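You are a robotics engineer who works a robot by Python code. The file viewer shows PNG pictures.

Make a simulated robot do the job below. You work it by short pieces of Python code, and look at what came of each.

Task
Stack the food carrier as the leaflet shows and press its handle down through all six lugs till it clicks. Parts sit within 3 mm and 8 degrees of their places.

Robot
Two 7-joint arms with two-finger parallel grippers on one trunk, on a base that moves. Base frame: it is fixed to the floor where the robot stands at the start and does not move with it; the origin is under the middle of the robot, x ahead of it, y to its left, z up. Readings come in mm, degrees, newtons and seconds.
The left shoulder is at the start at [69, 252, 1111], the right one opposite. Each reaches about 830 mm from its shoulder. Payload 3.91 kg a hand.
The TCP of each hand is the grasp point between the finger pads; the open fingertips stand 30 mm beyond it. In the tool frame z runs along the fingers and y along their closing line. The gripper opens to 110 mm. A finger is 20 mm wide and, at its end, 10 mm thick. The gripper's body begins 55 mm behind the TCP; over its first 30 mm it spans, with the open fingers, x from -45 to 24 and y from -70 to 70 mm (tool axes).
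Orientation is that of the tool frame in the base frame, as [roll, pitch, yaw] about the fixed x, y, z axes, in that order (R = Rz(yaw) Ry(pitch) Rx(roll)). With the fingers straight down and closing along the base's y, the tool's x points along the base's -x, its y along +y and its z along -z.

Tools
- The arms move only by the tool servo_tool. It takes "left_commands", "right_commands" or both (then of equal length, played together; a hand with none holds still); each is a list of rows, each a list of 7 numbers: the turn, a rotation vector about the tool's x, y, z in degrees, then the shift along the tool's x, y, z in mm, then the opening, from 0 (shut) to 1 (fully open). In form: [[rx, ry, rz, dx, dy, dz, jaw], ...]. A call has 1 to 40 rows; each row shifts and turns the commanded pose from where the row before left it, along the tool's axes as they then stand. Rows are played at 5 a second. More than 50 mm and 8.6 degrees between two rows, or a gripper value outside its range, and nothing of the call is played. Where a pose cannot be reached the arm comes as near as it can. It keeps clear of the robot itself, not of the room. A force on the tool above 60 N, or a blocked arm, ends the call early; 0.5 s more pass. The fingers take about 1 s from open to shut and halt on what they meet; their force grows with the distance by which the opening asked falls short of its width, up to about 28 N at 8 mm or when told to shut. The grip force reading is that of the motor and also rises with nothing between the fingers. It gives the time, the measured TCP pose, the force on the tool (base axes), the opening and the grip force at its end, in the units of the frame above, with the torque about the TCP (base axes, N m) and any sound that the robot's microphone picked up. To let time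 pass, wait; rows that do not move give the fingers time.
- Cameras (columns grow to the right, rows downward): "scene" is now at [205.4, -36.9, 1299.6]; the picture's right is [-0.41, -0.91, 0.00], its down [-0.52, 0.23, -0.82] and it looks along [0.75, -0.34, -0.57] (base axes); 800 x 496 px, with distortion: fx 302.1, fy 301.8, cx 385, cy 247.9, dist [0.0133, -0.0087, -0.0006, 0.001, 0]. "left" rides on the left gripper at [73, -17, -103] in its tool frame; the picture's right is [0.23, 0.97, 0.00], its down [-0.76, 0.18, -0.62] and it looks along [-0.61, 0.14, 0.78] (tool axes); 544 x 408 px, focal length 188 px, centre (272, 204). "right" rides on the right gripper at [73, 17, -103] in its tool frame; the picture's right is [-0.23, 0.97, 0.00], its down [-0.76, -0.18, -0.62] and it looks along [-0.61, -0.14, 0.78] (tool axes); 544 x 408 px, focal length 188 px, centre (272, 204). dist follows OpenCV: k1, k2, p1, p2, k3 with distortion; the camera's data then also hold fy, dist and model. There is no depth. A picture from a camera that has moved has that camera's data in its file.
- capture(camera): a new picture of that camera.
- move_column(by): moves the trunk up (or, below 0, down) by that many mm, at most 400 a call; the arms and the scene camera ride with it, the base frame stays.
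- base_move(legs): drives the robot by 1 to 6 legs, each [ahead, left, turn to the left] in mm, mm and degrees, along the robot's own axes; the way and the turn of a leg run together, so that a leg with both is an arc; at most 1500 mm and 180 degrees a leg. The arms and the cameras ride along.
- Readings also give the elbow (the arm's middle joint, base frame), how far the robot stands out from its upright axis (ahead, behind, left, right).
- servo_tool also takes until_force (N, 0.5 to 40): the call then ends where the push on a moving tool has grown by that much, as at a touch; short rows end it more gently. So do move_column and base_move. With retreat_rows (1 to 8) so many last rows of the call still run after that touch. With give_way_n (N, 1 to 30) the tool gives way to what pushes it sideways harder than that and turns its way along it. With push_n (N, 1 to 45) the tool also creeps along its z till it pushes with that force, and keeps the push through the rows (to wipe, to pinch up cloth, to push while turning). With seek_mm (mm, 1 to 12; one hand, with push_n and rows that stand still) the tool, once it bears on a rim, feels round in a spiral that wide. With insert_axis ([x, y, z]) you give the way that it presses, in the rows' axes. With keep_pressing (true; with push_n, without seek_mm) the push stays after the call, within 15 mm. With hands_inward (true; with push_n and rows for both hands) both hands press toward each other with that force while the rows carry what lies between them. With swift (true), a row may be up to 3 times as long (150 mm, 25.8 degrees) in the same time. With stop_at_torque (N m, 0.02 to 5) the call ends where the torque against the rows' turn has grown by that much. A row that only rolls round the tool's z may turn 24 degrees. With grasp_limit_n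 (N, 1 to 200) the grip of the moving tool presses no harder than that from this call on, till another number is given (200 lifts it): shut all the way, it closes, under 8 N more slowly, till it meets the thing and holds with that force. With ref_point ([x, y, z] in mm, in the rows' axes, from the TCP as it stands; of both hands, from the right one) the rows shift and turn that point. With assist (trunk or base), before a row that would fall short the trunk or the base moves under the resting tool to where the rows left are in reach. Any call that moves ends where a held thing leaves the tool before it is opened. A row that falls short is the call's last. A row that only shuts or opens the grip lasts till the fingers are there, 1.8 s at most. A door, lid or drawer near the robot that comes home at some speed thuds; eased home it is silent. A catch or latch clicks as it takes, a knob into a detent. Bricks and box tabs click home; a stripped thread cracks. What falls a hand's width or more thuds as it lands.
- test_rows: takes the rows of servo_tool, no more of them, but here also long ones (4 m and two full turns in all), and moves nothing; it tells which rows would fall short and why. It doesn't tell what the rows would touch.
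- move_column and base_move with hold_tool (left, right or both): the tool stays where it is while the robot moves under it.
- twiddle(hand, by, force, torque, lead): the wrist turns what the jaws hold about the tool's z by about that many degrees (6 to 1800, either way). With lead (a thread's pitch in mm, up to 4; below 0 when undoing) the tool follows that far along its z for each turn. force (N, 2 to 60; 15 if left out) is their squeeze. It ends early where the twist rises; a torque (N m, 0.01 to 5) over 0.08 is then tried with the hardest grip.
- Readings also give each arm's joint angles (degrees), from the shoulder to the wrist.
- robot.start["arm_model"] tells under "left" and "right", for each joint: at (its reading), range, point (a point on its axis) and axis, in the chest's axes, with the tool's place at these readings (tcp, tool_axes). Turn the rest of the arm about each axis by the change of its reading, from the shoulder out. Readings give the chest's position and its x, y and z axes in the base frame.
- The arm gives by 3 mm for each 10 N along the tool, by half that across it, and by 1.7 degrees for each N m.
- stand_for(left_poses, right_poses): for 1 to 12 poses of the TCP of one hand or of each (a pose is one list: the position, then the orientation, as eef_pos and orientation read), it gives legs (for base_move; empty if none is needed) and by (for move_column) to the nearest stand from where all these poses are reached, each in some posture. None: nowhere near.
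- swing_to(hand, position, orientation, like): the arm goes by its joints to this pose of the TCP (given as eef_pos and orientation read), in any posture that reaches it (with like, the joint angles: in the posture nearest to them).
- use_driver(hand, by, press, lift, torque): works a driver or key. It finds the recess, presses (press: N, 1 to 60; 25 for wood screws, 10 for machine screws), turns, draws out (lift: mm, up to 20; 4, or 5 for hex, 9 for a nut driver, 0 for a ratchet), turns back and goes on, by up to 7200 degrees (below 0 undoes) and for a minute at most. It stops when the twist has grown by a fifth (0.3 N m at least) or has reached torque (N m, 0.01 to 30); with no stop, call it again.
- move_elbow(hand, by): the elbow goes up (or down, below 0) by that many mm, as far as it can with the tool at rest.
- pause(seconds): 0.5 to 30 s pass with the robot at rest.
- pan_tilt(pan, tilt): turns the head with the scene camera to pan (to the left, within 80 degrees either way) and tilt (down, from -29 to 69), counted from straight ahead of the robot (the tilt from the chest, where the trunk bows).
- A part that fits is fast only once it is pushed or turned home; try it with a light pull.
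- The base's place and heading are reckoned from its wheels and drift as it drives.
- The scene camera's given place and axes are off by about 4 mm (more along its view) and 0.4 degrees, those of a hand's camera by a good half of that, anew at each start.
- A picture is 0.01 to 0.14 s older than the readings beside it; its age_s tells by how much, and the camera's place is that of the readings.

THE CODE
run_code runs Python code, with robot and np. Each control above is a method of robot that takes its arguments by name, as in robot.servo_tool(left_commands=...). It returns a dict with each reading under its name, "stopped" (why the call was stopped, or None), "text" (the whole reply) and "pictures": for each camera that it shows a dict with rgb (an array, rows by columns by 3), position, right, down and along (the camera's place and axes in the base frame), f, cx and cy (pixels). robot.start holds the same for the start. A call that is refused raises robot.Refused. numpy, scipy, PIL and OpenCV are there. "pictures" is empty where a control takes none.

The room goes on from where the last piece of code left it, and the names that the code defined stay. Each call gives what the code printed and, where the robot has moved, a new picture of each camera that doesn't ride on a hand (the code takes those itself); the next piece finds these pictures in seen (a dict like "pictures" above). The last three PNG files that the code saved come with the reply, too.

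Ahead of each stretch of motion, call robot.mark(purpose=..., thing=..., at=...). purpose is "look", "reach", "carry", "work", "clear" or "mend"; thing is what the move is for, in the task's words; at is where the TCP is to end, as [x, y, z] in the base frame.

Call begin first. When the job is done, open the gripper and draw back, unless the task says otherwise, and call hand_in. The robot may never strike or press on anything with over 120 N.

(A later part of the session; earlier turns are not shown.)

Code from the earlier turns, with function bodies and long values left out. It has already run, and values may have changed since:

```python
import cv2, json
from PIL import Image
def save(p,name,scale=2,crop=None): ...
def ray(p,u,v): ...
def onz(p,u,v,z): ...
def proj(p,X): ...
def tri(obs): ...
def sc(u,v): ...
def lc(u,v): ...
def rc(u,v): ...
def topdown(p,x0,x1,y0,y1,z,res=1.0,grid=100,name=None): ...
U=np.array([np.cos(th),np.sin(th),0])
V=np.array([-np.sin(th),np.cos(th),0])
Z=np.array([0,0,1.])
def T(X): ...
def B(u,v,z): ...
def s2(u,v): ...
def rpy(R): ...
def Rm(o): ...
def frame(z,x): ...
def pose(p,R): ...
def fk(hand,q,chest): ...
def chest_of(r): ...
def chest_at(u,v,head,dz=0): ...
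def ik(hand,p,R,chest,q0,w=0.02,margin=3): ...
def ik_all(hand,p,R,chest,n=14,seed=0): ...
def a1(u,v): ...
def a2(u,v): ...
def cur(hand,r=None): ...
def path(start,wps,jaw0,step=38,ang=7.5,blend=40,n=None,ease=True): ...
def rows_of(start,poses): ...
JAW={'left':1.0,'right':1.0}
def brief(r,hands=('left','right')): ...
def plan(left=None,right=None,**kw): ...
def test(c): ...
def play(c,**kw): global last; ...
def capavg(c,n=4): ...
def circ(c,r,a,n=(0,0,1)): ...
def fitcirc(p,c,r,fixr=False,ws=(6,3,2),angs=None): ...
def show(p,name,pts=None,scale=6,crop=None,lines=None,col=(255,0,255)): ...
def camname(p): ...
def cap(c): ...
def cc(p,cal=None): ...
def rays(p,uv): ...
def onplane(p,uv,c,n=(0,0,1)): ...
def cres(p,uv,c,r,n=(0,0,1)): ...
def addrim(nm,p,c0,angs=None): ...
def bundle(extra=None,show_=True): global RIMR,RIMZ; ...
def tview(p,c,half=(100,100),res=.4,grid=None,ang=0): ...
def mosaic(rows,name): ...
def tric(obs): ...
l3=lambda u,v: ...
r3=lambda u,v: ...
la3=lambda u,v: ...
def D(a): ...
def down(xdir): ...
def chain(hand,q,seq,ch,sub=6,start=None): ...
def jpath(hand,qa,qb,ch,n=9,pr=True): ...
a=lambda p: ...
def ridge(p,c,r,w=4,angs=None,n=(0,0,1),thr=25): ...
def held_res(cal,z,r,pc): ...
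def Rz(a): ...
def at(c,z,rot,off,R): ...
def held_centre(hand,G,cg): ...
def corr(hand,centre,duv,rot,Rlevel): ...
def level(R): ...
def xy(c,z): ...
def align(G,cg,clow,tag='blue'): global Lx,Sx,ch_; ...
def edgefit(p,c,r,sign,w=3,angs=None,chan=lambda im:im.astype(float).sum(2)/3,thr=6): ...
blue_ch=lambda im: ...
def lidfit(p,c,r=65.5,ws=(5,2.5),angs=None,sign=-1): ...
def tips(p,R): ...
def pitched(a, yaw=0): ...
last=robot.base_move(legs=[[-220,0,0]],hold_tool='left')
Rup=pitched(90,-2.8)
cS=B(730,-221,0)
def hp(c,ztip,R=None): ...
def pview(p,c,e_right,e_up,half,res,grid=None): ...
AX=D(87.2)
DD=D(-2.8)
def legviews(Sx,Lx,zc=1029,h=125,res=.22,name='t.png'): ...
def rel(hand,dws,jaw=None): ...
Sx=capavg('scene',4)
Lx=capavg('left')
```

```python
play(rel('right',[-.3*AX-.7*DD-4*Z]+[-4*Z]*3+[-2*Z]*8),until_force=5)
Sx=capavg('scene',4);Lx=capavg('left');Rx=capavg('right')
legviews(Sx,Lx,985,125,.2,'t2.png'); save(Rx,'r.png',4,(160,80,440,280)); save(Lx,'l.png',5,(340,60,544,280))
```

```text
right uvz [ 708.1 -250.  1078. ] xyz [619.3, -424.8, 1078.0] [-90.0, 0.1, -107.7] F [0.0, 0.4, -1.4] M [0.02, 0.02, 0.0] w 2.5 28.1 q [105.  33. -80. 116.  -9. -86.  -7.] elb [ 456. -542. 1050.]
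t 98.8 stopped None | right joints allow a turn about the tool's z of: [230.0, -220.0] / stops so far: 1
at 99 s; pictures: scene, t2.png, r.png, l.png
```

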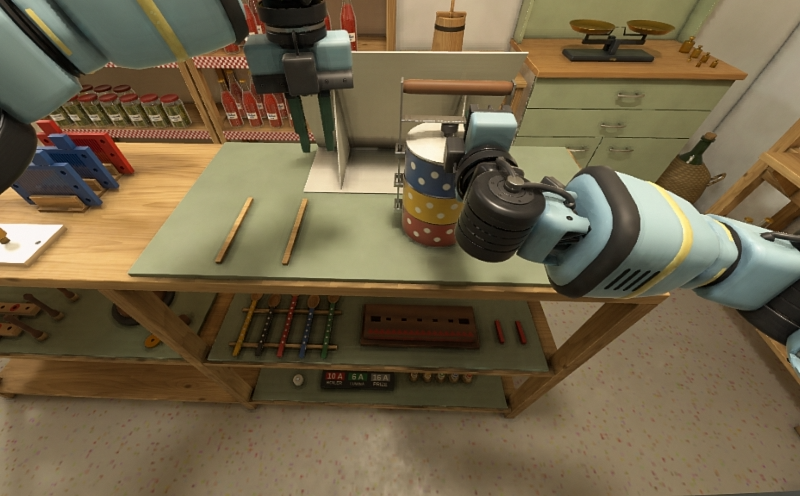

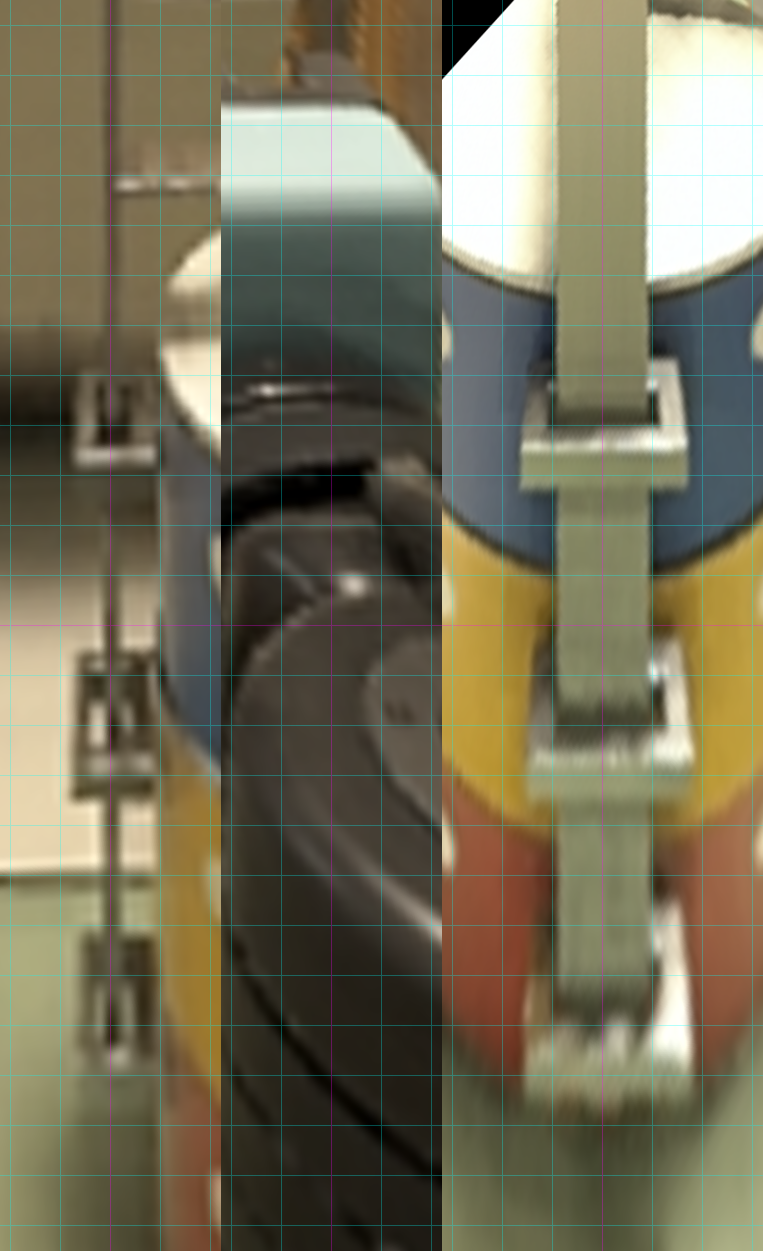

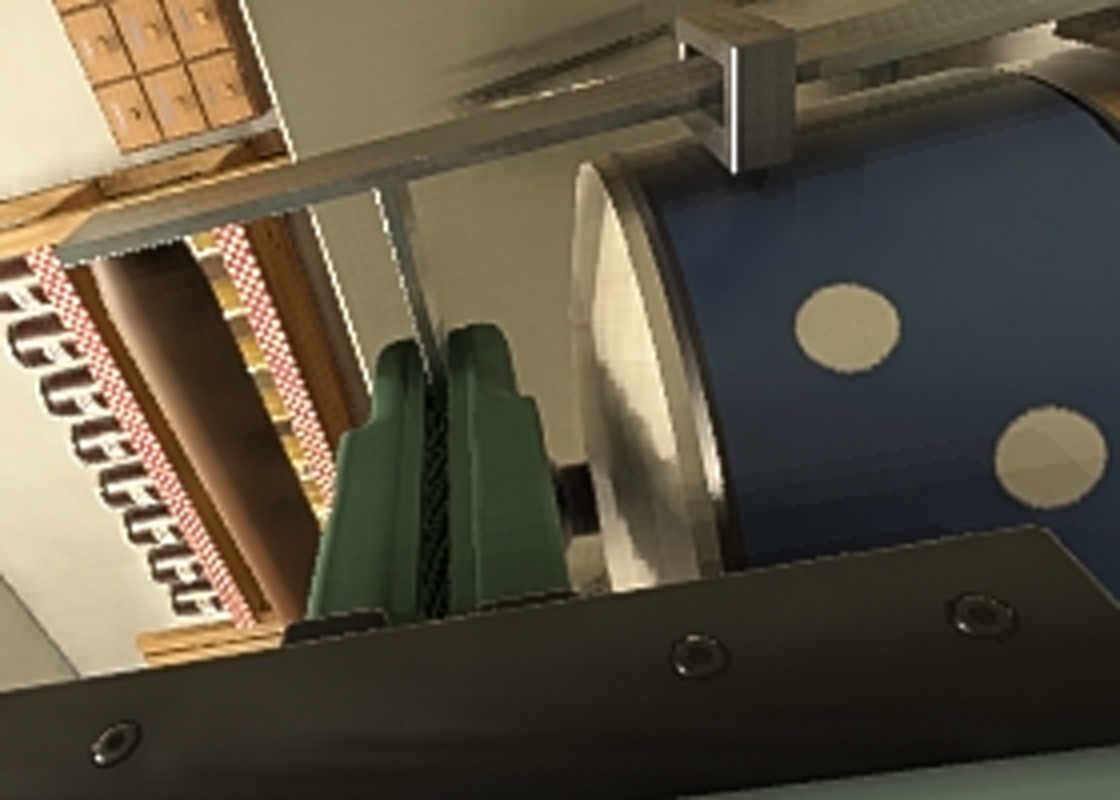

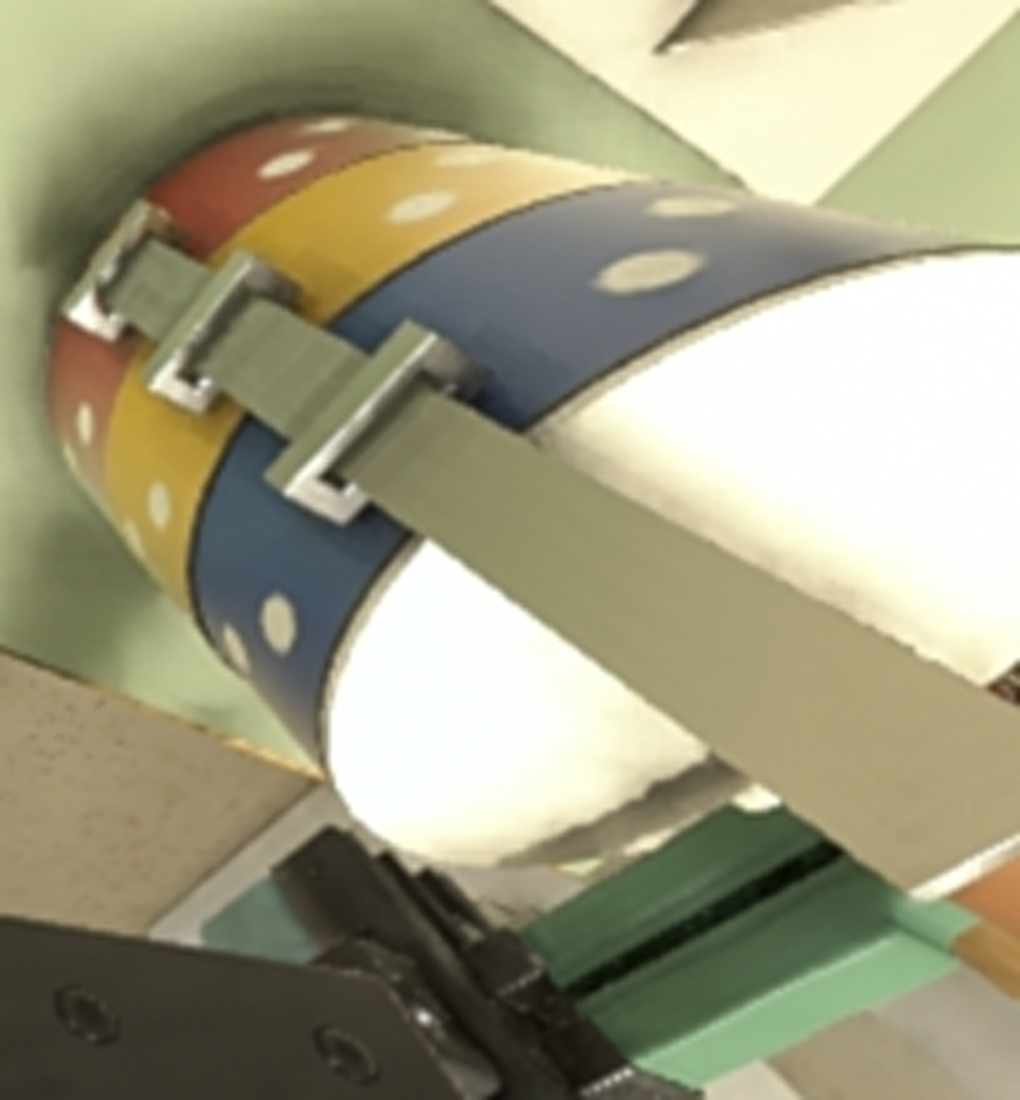

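```python
play(rel('right',[-1.5*Z]*6),until_force=10); print(last['text'][-600:])
Sx=capavg('scene',4);Lx=capavg('left');Rx=capavg('right')
save(Sx,'s.png',7,(380,70,540,255)); save(Rx,'r.png',4,(160,80,440,280)); save(Lx,'l.png',5,(340,60,544,280))
```

```text
right uvz [ 708.5 -250.2 1076.6] xyz [619.6, -425.0, 1076.6] [-89.6, 0.1, -107.7] F [-1.9, -0.6, 0.8] M [0.01, 0.11, 0.0] w 2.5 27.4 q [104.  33. -80. 116. -10. -86.  -7.] elb [ 459. -541. 1044.]
t 100.4 stopped stopped in row 6 (right hand): the force on the tool changed by as much as was asked; the commanded pose now lies on the row's line, as far along as the tool got | right joints allow a turn about the tool's z of: [230.0, -220.0] / heard: snap / stops so far: 1 / stopped in row 6 (right hand): the force on the tool changed by as much as was asked; the commanded pose now lies on the row's line, as far along as the tool got
5, -10.0, -86.4, -6.6]
right_elbow: [303.0, -641.7, 1044.4]
right joints allow a turn about the tool's z of: [230.0, -220.0]
trunk travel left (down, up): [-378.0, 137.0]
robot x, y, heading: [40.2, -160.5, -13.0]
stands out: [690.0, 299.0, 381.0, 476.0]
chest position: [94.1, -174.6, 1122.1]
chest axes: [[0.8542, -0.1972, -0.481], [0.225, 0.9744, 0.0], [0.4687, -0.1083, 0.8767]]
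head pan, tilt: [0.0, 48.1]
heard: snap
stops so far: 1
stopped in row 6 (right hand): the force on the tool changed by as much as was asked; the commanded pose now lies on the row's line, as far along as the tool got
at 100 s; pictures: scene, s.png, r.png, l.png
```

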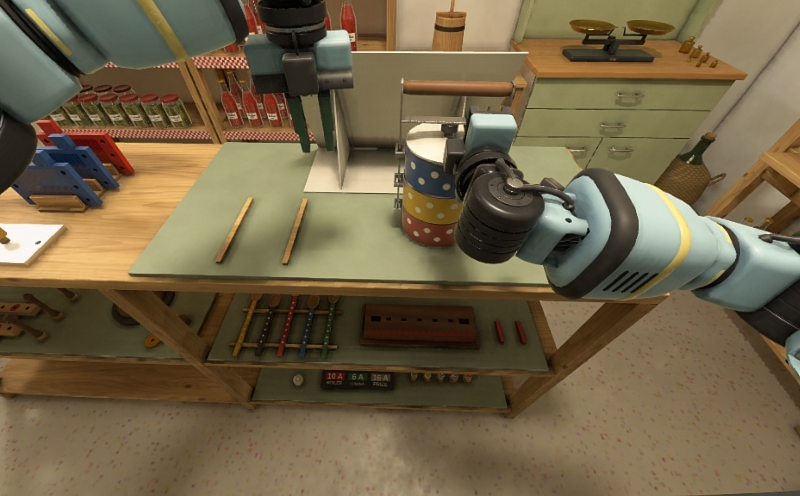

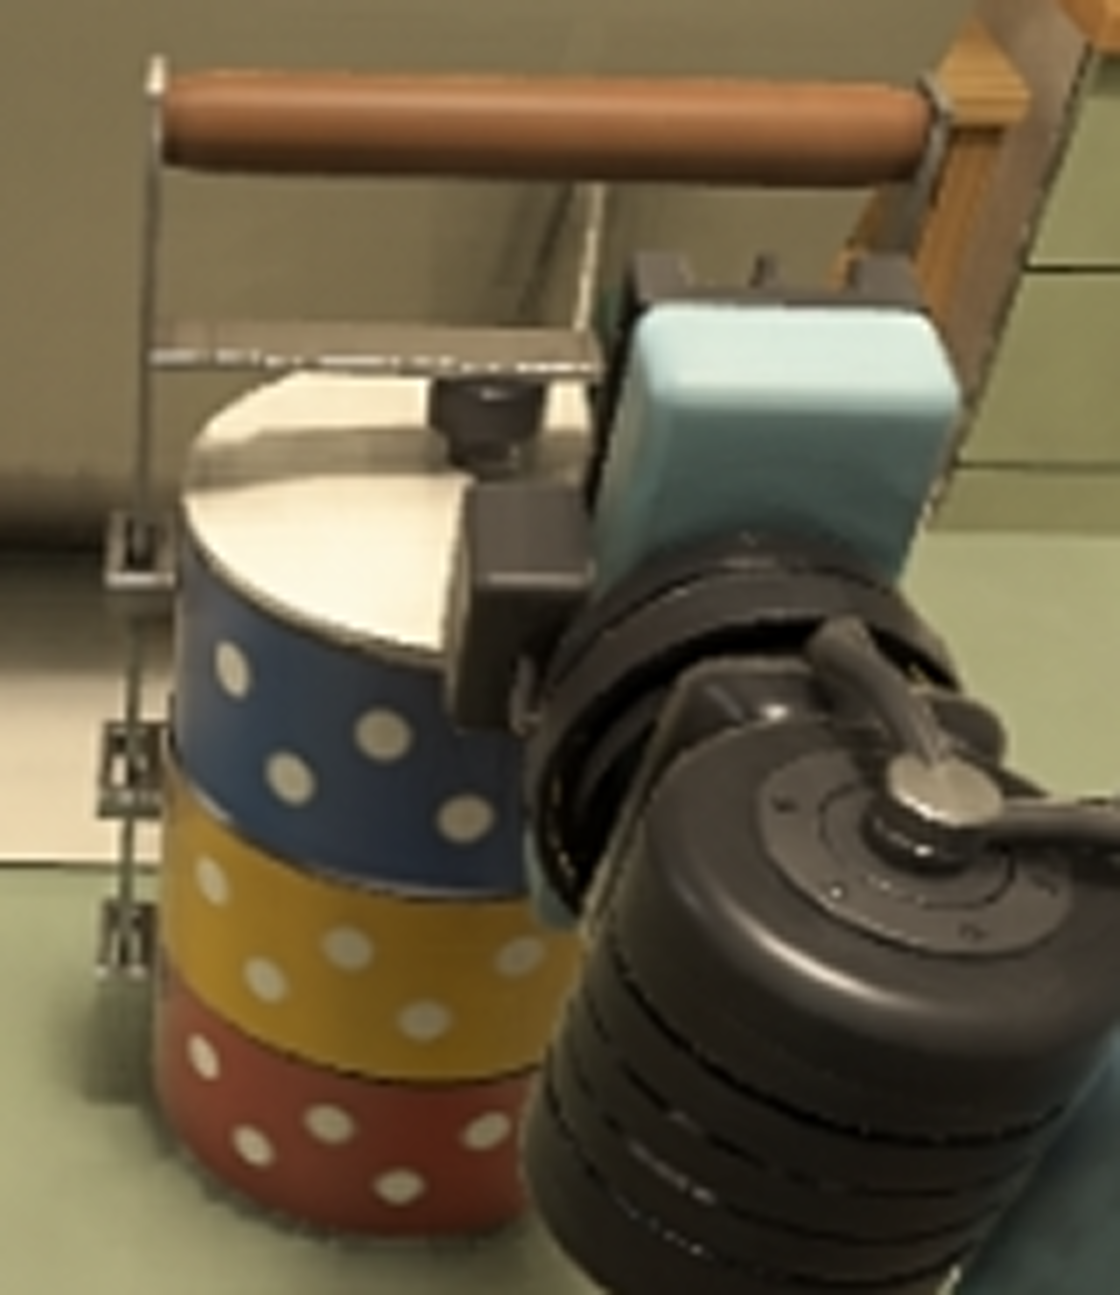

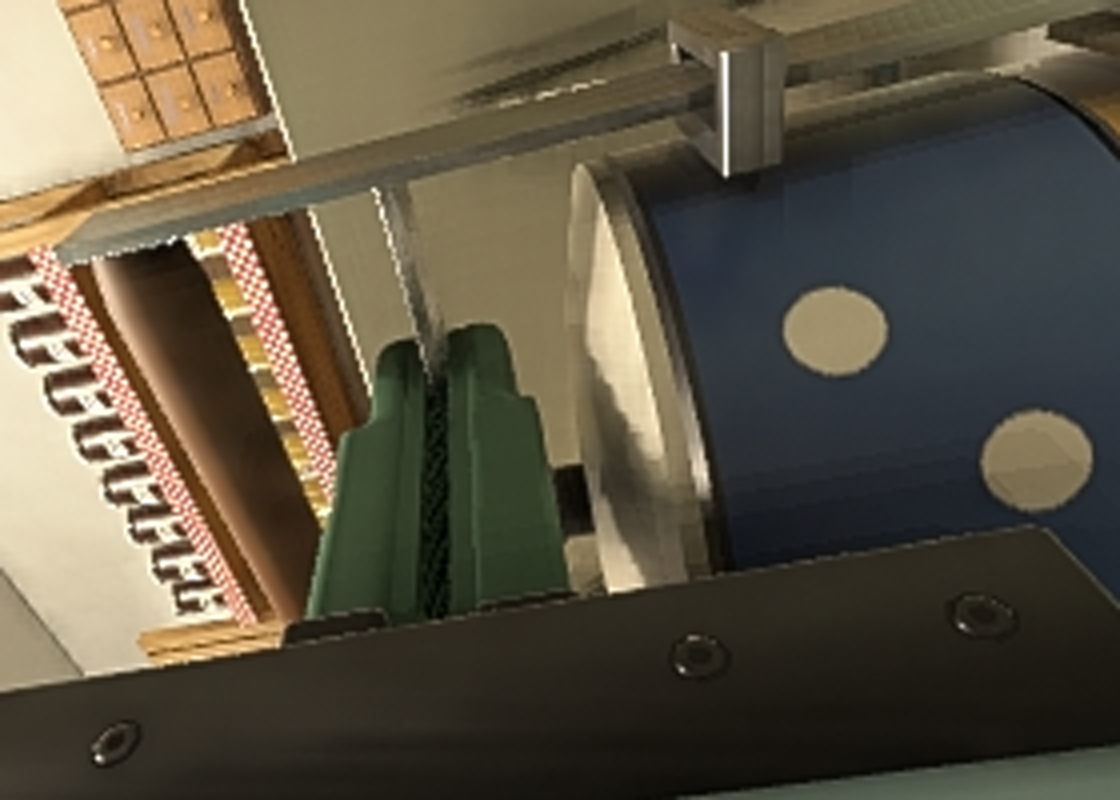

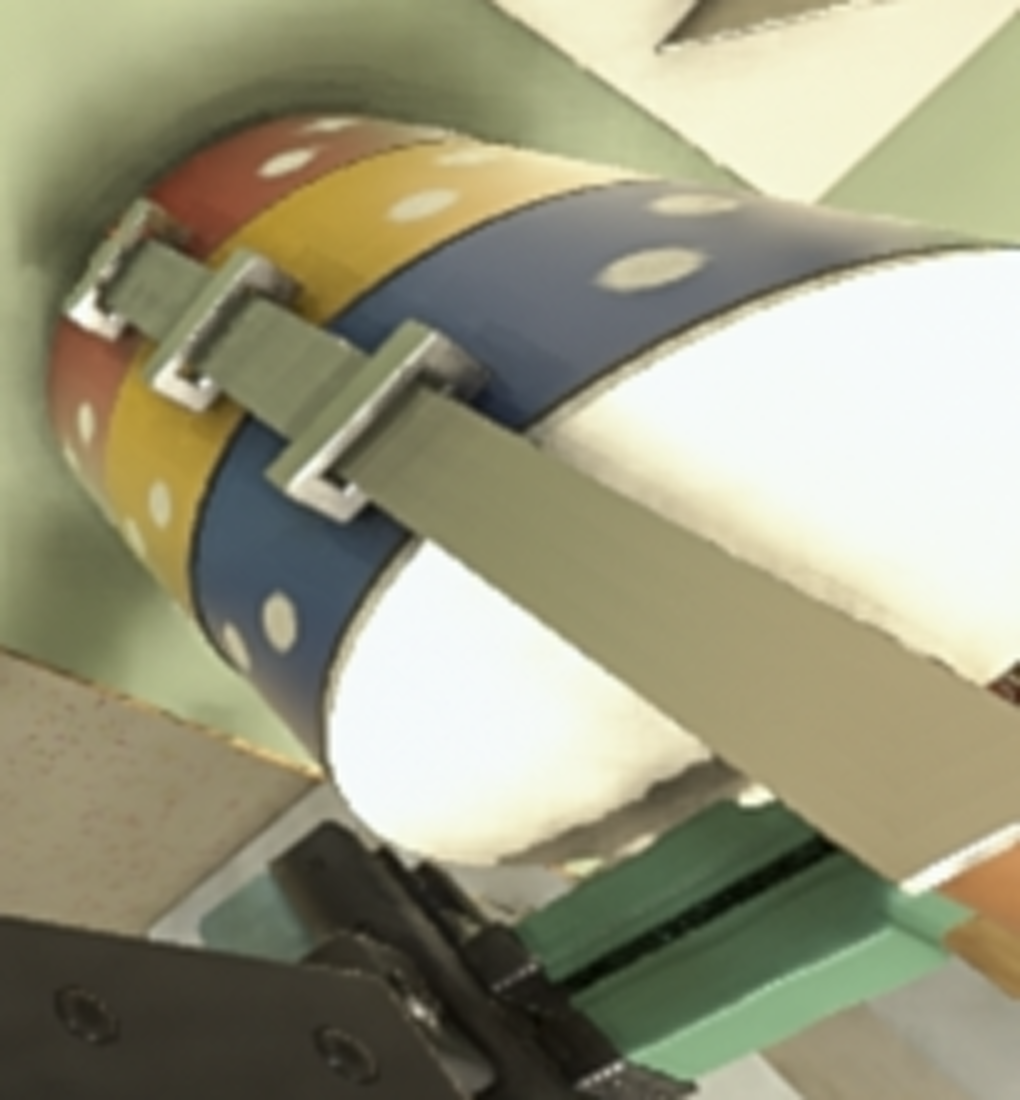

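```python
robot.mark(purpose='work',thing='handle',at=(cur('right')[0]+3*Z).tolist())
play(rel('right',[1.2*Z]*3+[0*Z]*3))
Rx2=capavg('right'); Sx2=capavg('scene')
Image.fromarray(np.hstack([cv2.resize(p['rgb'][80:280,160:440],None,fx=3,fy=3,interpolation=cv2.INTER_CUBIC) for p in (Rx,Rx2)])).save('r.png')
```

```text
right uvz [ 708.6 -248.  1077.8] xyz [620.3, -423.0, 1077.8] [-90.3, -0.2, -107.6] F [-0.2, 0.5, -9.3] M [-0.04, 0.2, 0.09] w 2.4 27.6 q [105.  33. -80. 116.  -9. -86.  -7.] elb [ 455. -543. 1046.]
t 101.8 stopped None | right joints allow a turn about the tool's z of: [230.0, -220.0] / stops so far: 1
at 102 s; pictures: scene, r.png
```

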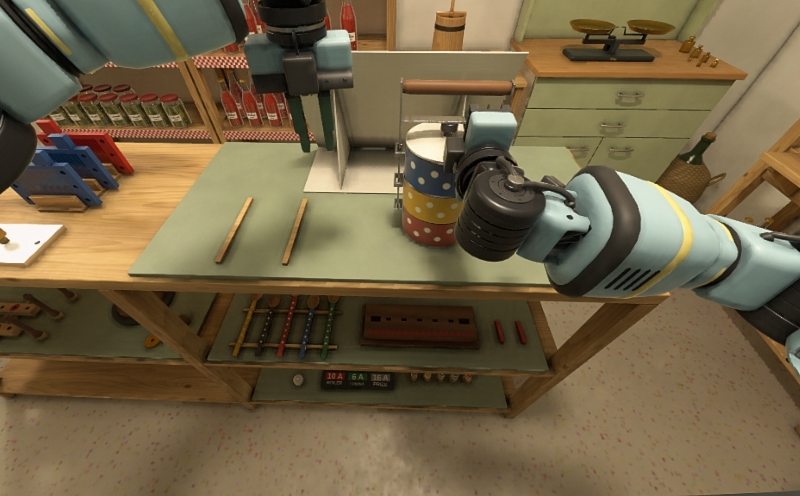

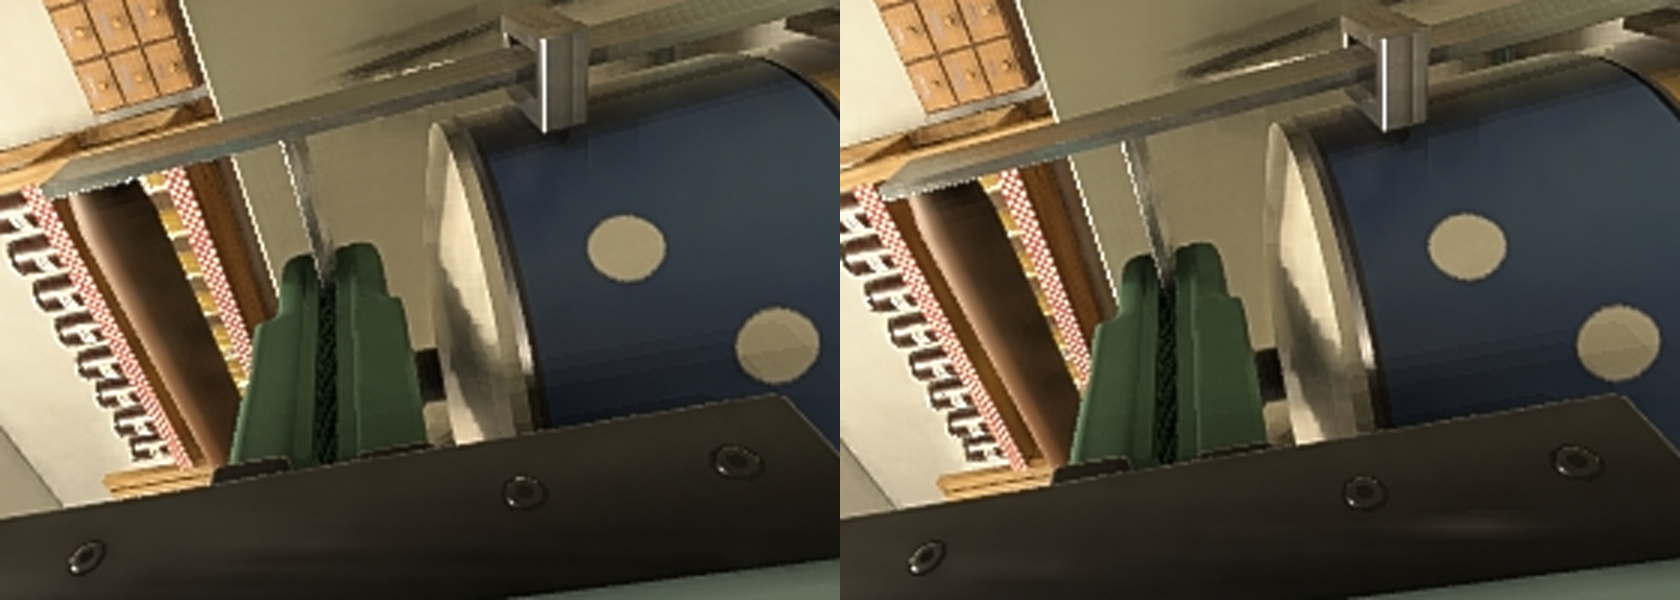

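```python
play(rel('right',[-1.7*Z]*2+[0*Z]*2))
p0,R0=cur('right'); pl0,Rl0=cur('left')
endR=p0-95*DD-150*AX+50*Z; endL=pl0-90*U+110*V+30*Z
robot.mark(purpose='clear',thing='handle',at=endR.tolist())
if abs(last['right_force'][2])<4:
    play({'right_commands':[[0,0,0,0,0,0,.11]]})
    c=plan(right=[(p0-35*DD,Rup,.11),(p0-80*DD,Rup,.11),(endR,Rup,1)],left=[(endL,level(Rl0),1)],step=26,blend=20); r=test(c); assert 'every row' in r['text']
    play(c)
    Sx=capavg('scene',6);Lx=capavg('left');Rx=capavg('right')
    save(Sx,'s.png',7,(370,70,545,260)); save(Rx,'r.png',2); save(Lx,'l.png',2)
```

```text
right uvz [ 707.2 -251.5 1076.9] xyz [618.0, -426.0, 1076.9] [-89.8, -0.1, -107.9] F [-2.2, -2.1, -1.7] M [-0.03, 0.14, 0.01] w 2.7 28.5 q [104.  33. -80. 116. -10. -86.  -7.] elb [ 454. -540. 1045.]
t 102.7 stopped None | right joints allow a turn about the tool's z of: [230.0, -220.0] / stops so far: 1
right uvz [ 707.7 -248.6 1076.8] xyz [619.2, -423.3, 1076.8] [-89.8, -0.1, -107.8] F [0.4, -0.3, -1.1] M [0.01, 0.0, -0.01] w 12.6 0.0 q [104.  33. -80. 116. -10. -86.  -7.] elb [ 454. -540. 1044.]
t 103.4 stopped None | right joints allow a turn about the tool's z of: [230.0, -220.0] / stops so far: 1
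11 rows: right hand would fall short: row 10 (row 10: joint 4 at its end (1 is at the shoulder); short by 7.0 mm and 0.0 degrees; the last pose is in reach with the trunk moved by 50.0 mm; with assist the robot looks for a place from which the rows are in reach)
Traceback (most recent call last):
  File "code67", line 8, in <module>
    c=plan(right=[(p0-35*DD,Rup,.11),(p0-80*DD,Rup,.11),(endR,Rup,1)],left=[(endL,level(Rl0),1)],step=26,blend=20); r=test(c); assert 'every row' in r['text']
                                                                                                                                      ^^^^^^^^^^^^^^^^^^^^^^^^
AssertionError
at 103 s; pictures: scene
```

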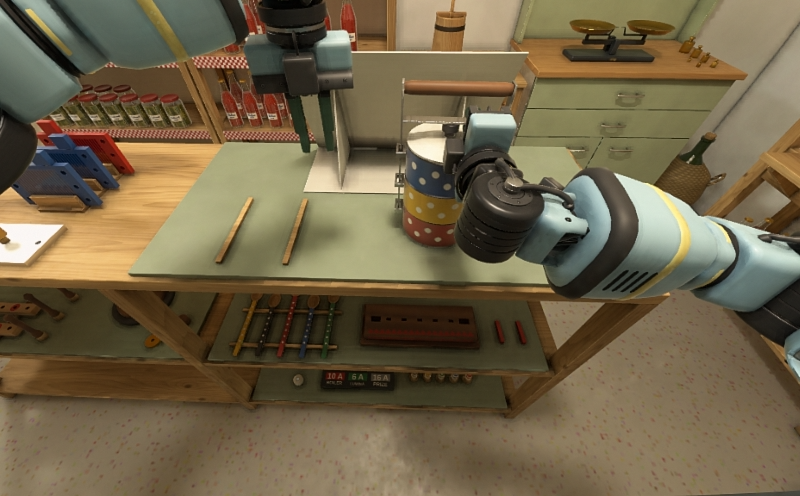

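```python
p0,R0=cur('right')
endR=p0-70*DD-175*AX+25*Z
c=plan(right=[(p0-35*DD,Rup,.11),(p0-78*DD,Rup,.11),(endR,pitched(85,22),1)],left=[(endL,level(Rl0),1)],step=26,blend=20); r=test(c); assert 'every row' in r['text']
robot.mark(purpose='clear',thing='handle',at=endR.tolist())
play(c)
Sx=capavg('scene',6);Lx=capavg('left');Rx=capavg('right')
save(Sx,'s.png',7,(370,70,545,260)); save(Rx,'r.png',2); save(Lx,'l.png',2)
```

```text
12 rows: every row is in reach
left uvz [ 585.6   79.9 1123.1] xyz [586.3, -74.4, 1123.1] [179.8, -0.2, -5.2] F [-0.1, 1.3, 0.1] M [-0.01, 0.03, -0.01] w 109.9 0.0 q [142.  39. -88.  94. -71. 104.  65.] elb [ 391.  307. 1222.]
right uvz [ 629.1 -421.3 1102.2] xyz [498.6, -569.8, 1102.2] [-95.1, 0.1, -82.9] F [0.5, 0.3, -1.3] M [-0.01, -0.02, 0.0] w 109.9 0.0 q [103.  83. -73. 134.  14. -32. -14.] elb [ 245. -720. 1106.]
t 106.2 stopped None | left joints allow a turn about the tool's z of: [240.0, -110.0] / right joints allow a turn about the tool's z of: [300.0, -160.0] / stops so far: 1
at 106 s; pictures: scene, s.png, r.png, l.png
```

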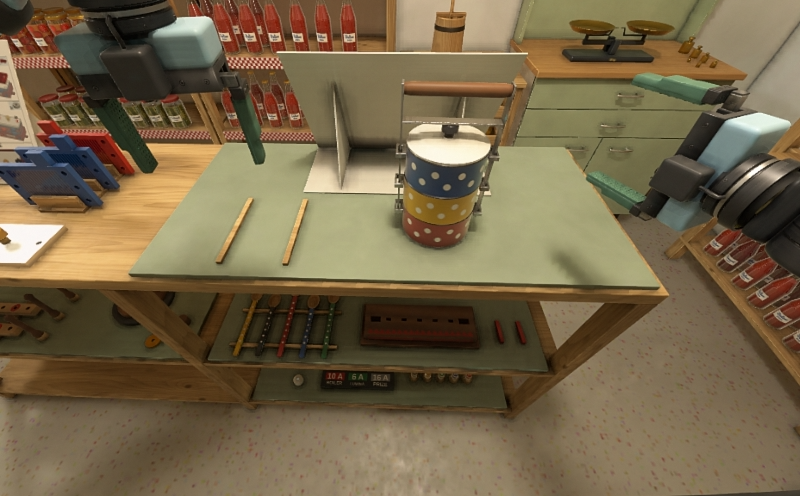

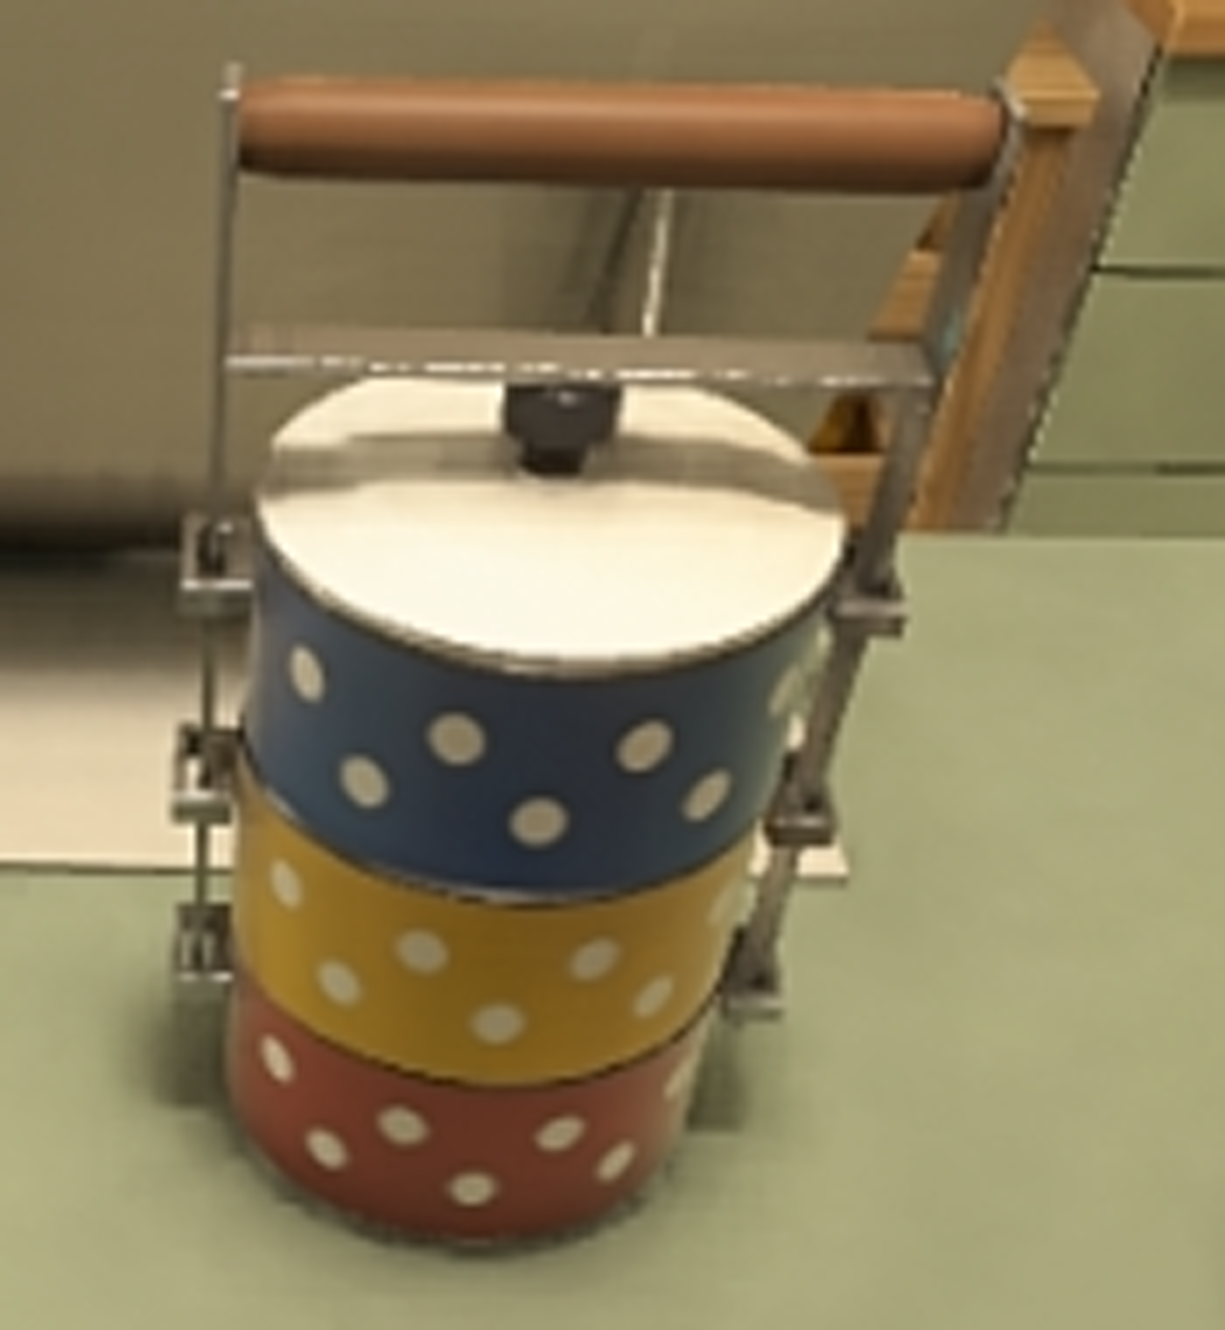

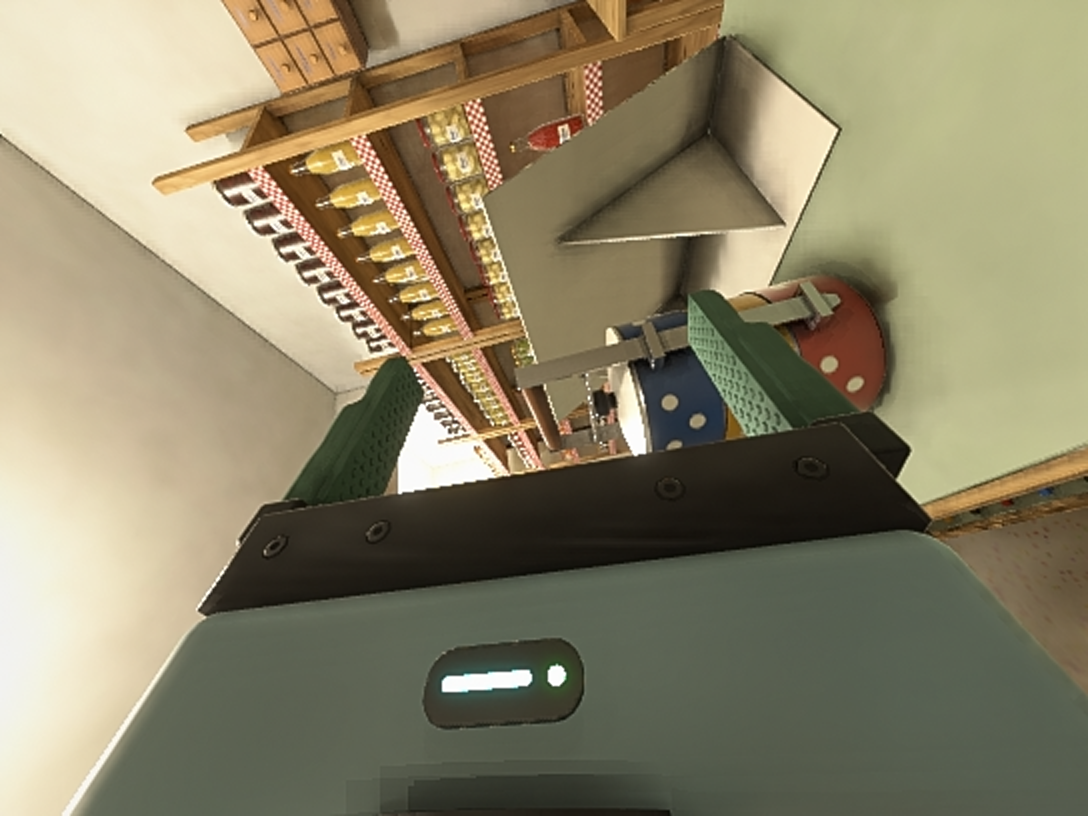

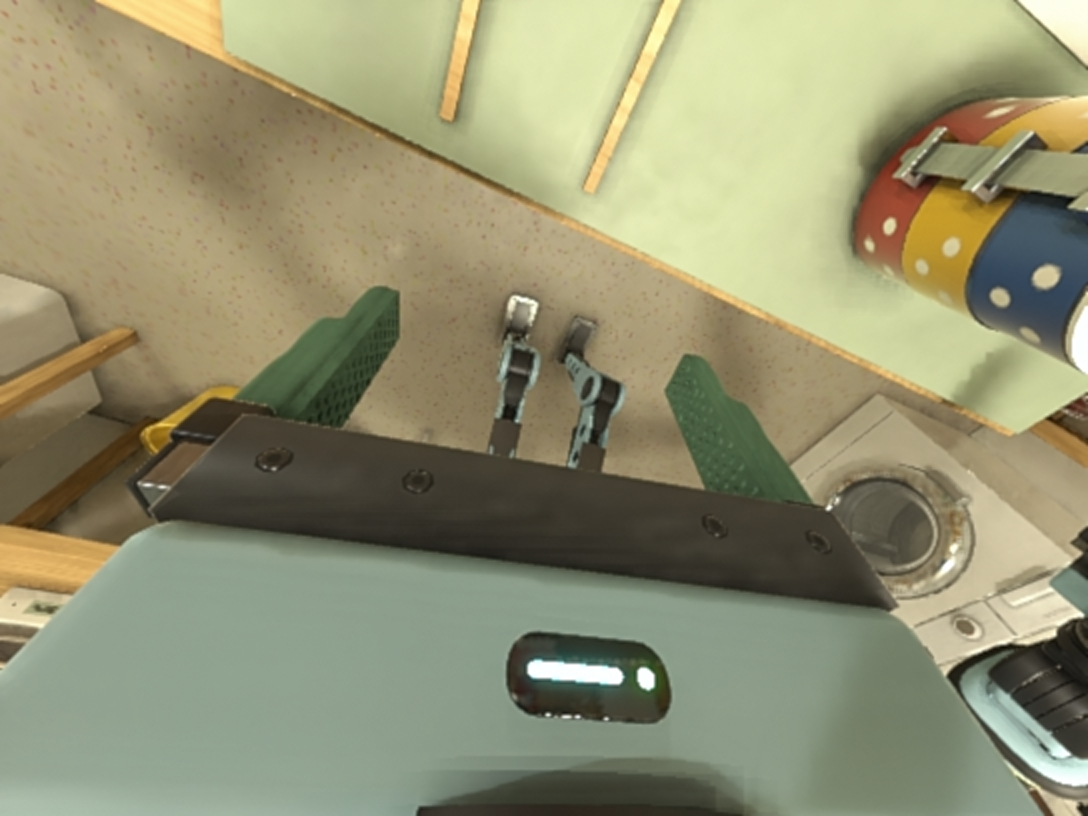

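```python
print('lid',[T(x) if i==0 else x for i,x in enumerate(lidfit(Sx,B(730,-221,1044.1),65.3,angs=np.arange(100,270,5.)))])
a_=pview(Sx,xy(cS,1000),-AX,Z,(100,150),.3,10)
b_=pview(Rx,xy(cS,1000)-75.5*AX,DD,Z,(40,150),.3,10)
c_2=pview(Lx,xy(cS,1000)+75.5*AX,-DD,Z,(40,150),.3,10)
mosaic([[a_,b_,c_2]],'t.png')
```

```text
lid [array([ 729.43, -221.35, 1044.1 ]), np.float64(64.85828128576995), 34, np.float64(0.14997106754214234)]
at 106 s; pictures: t.png
```

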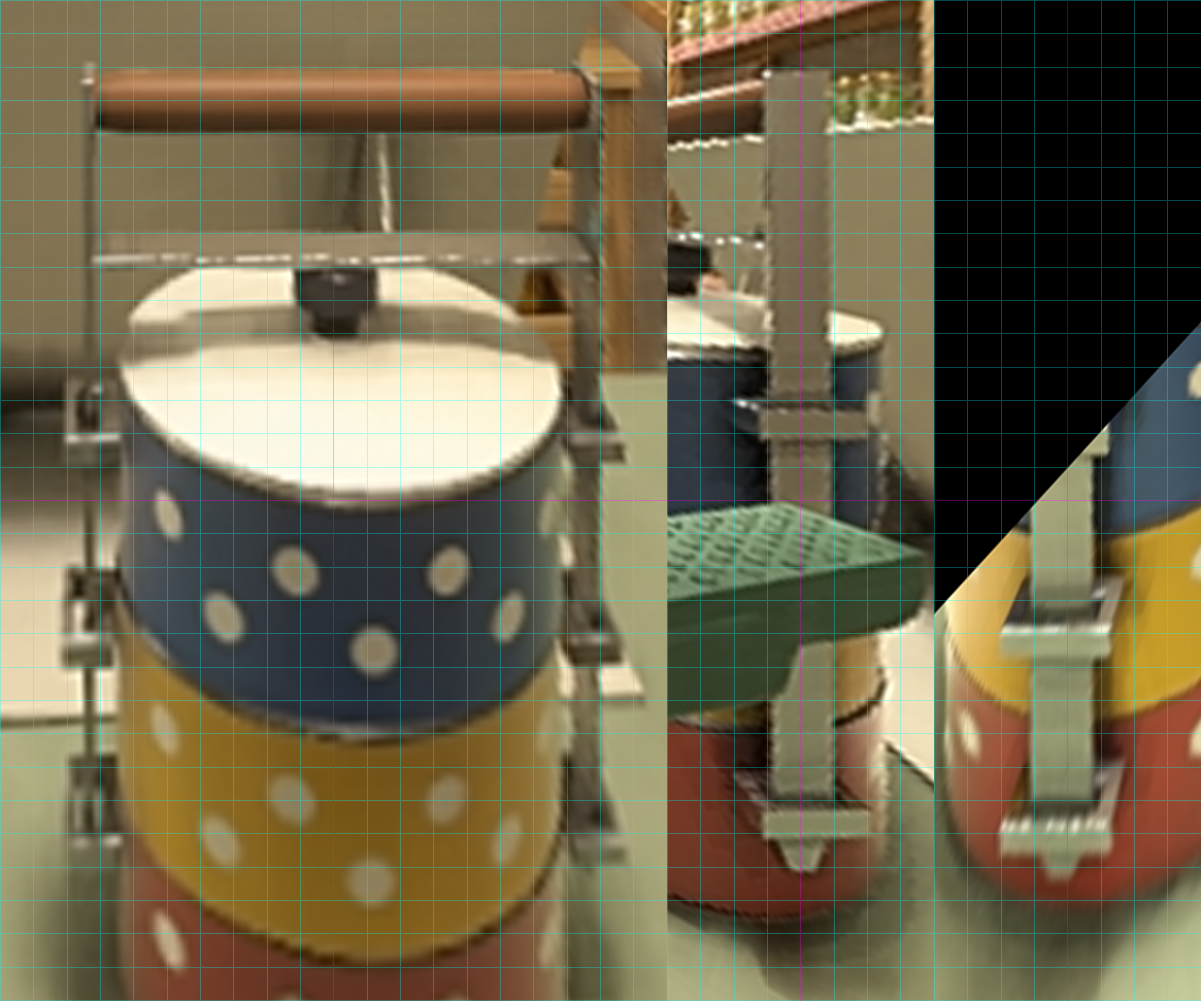

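Request:
hand_in()

```text
Handed in.
```

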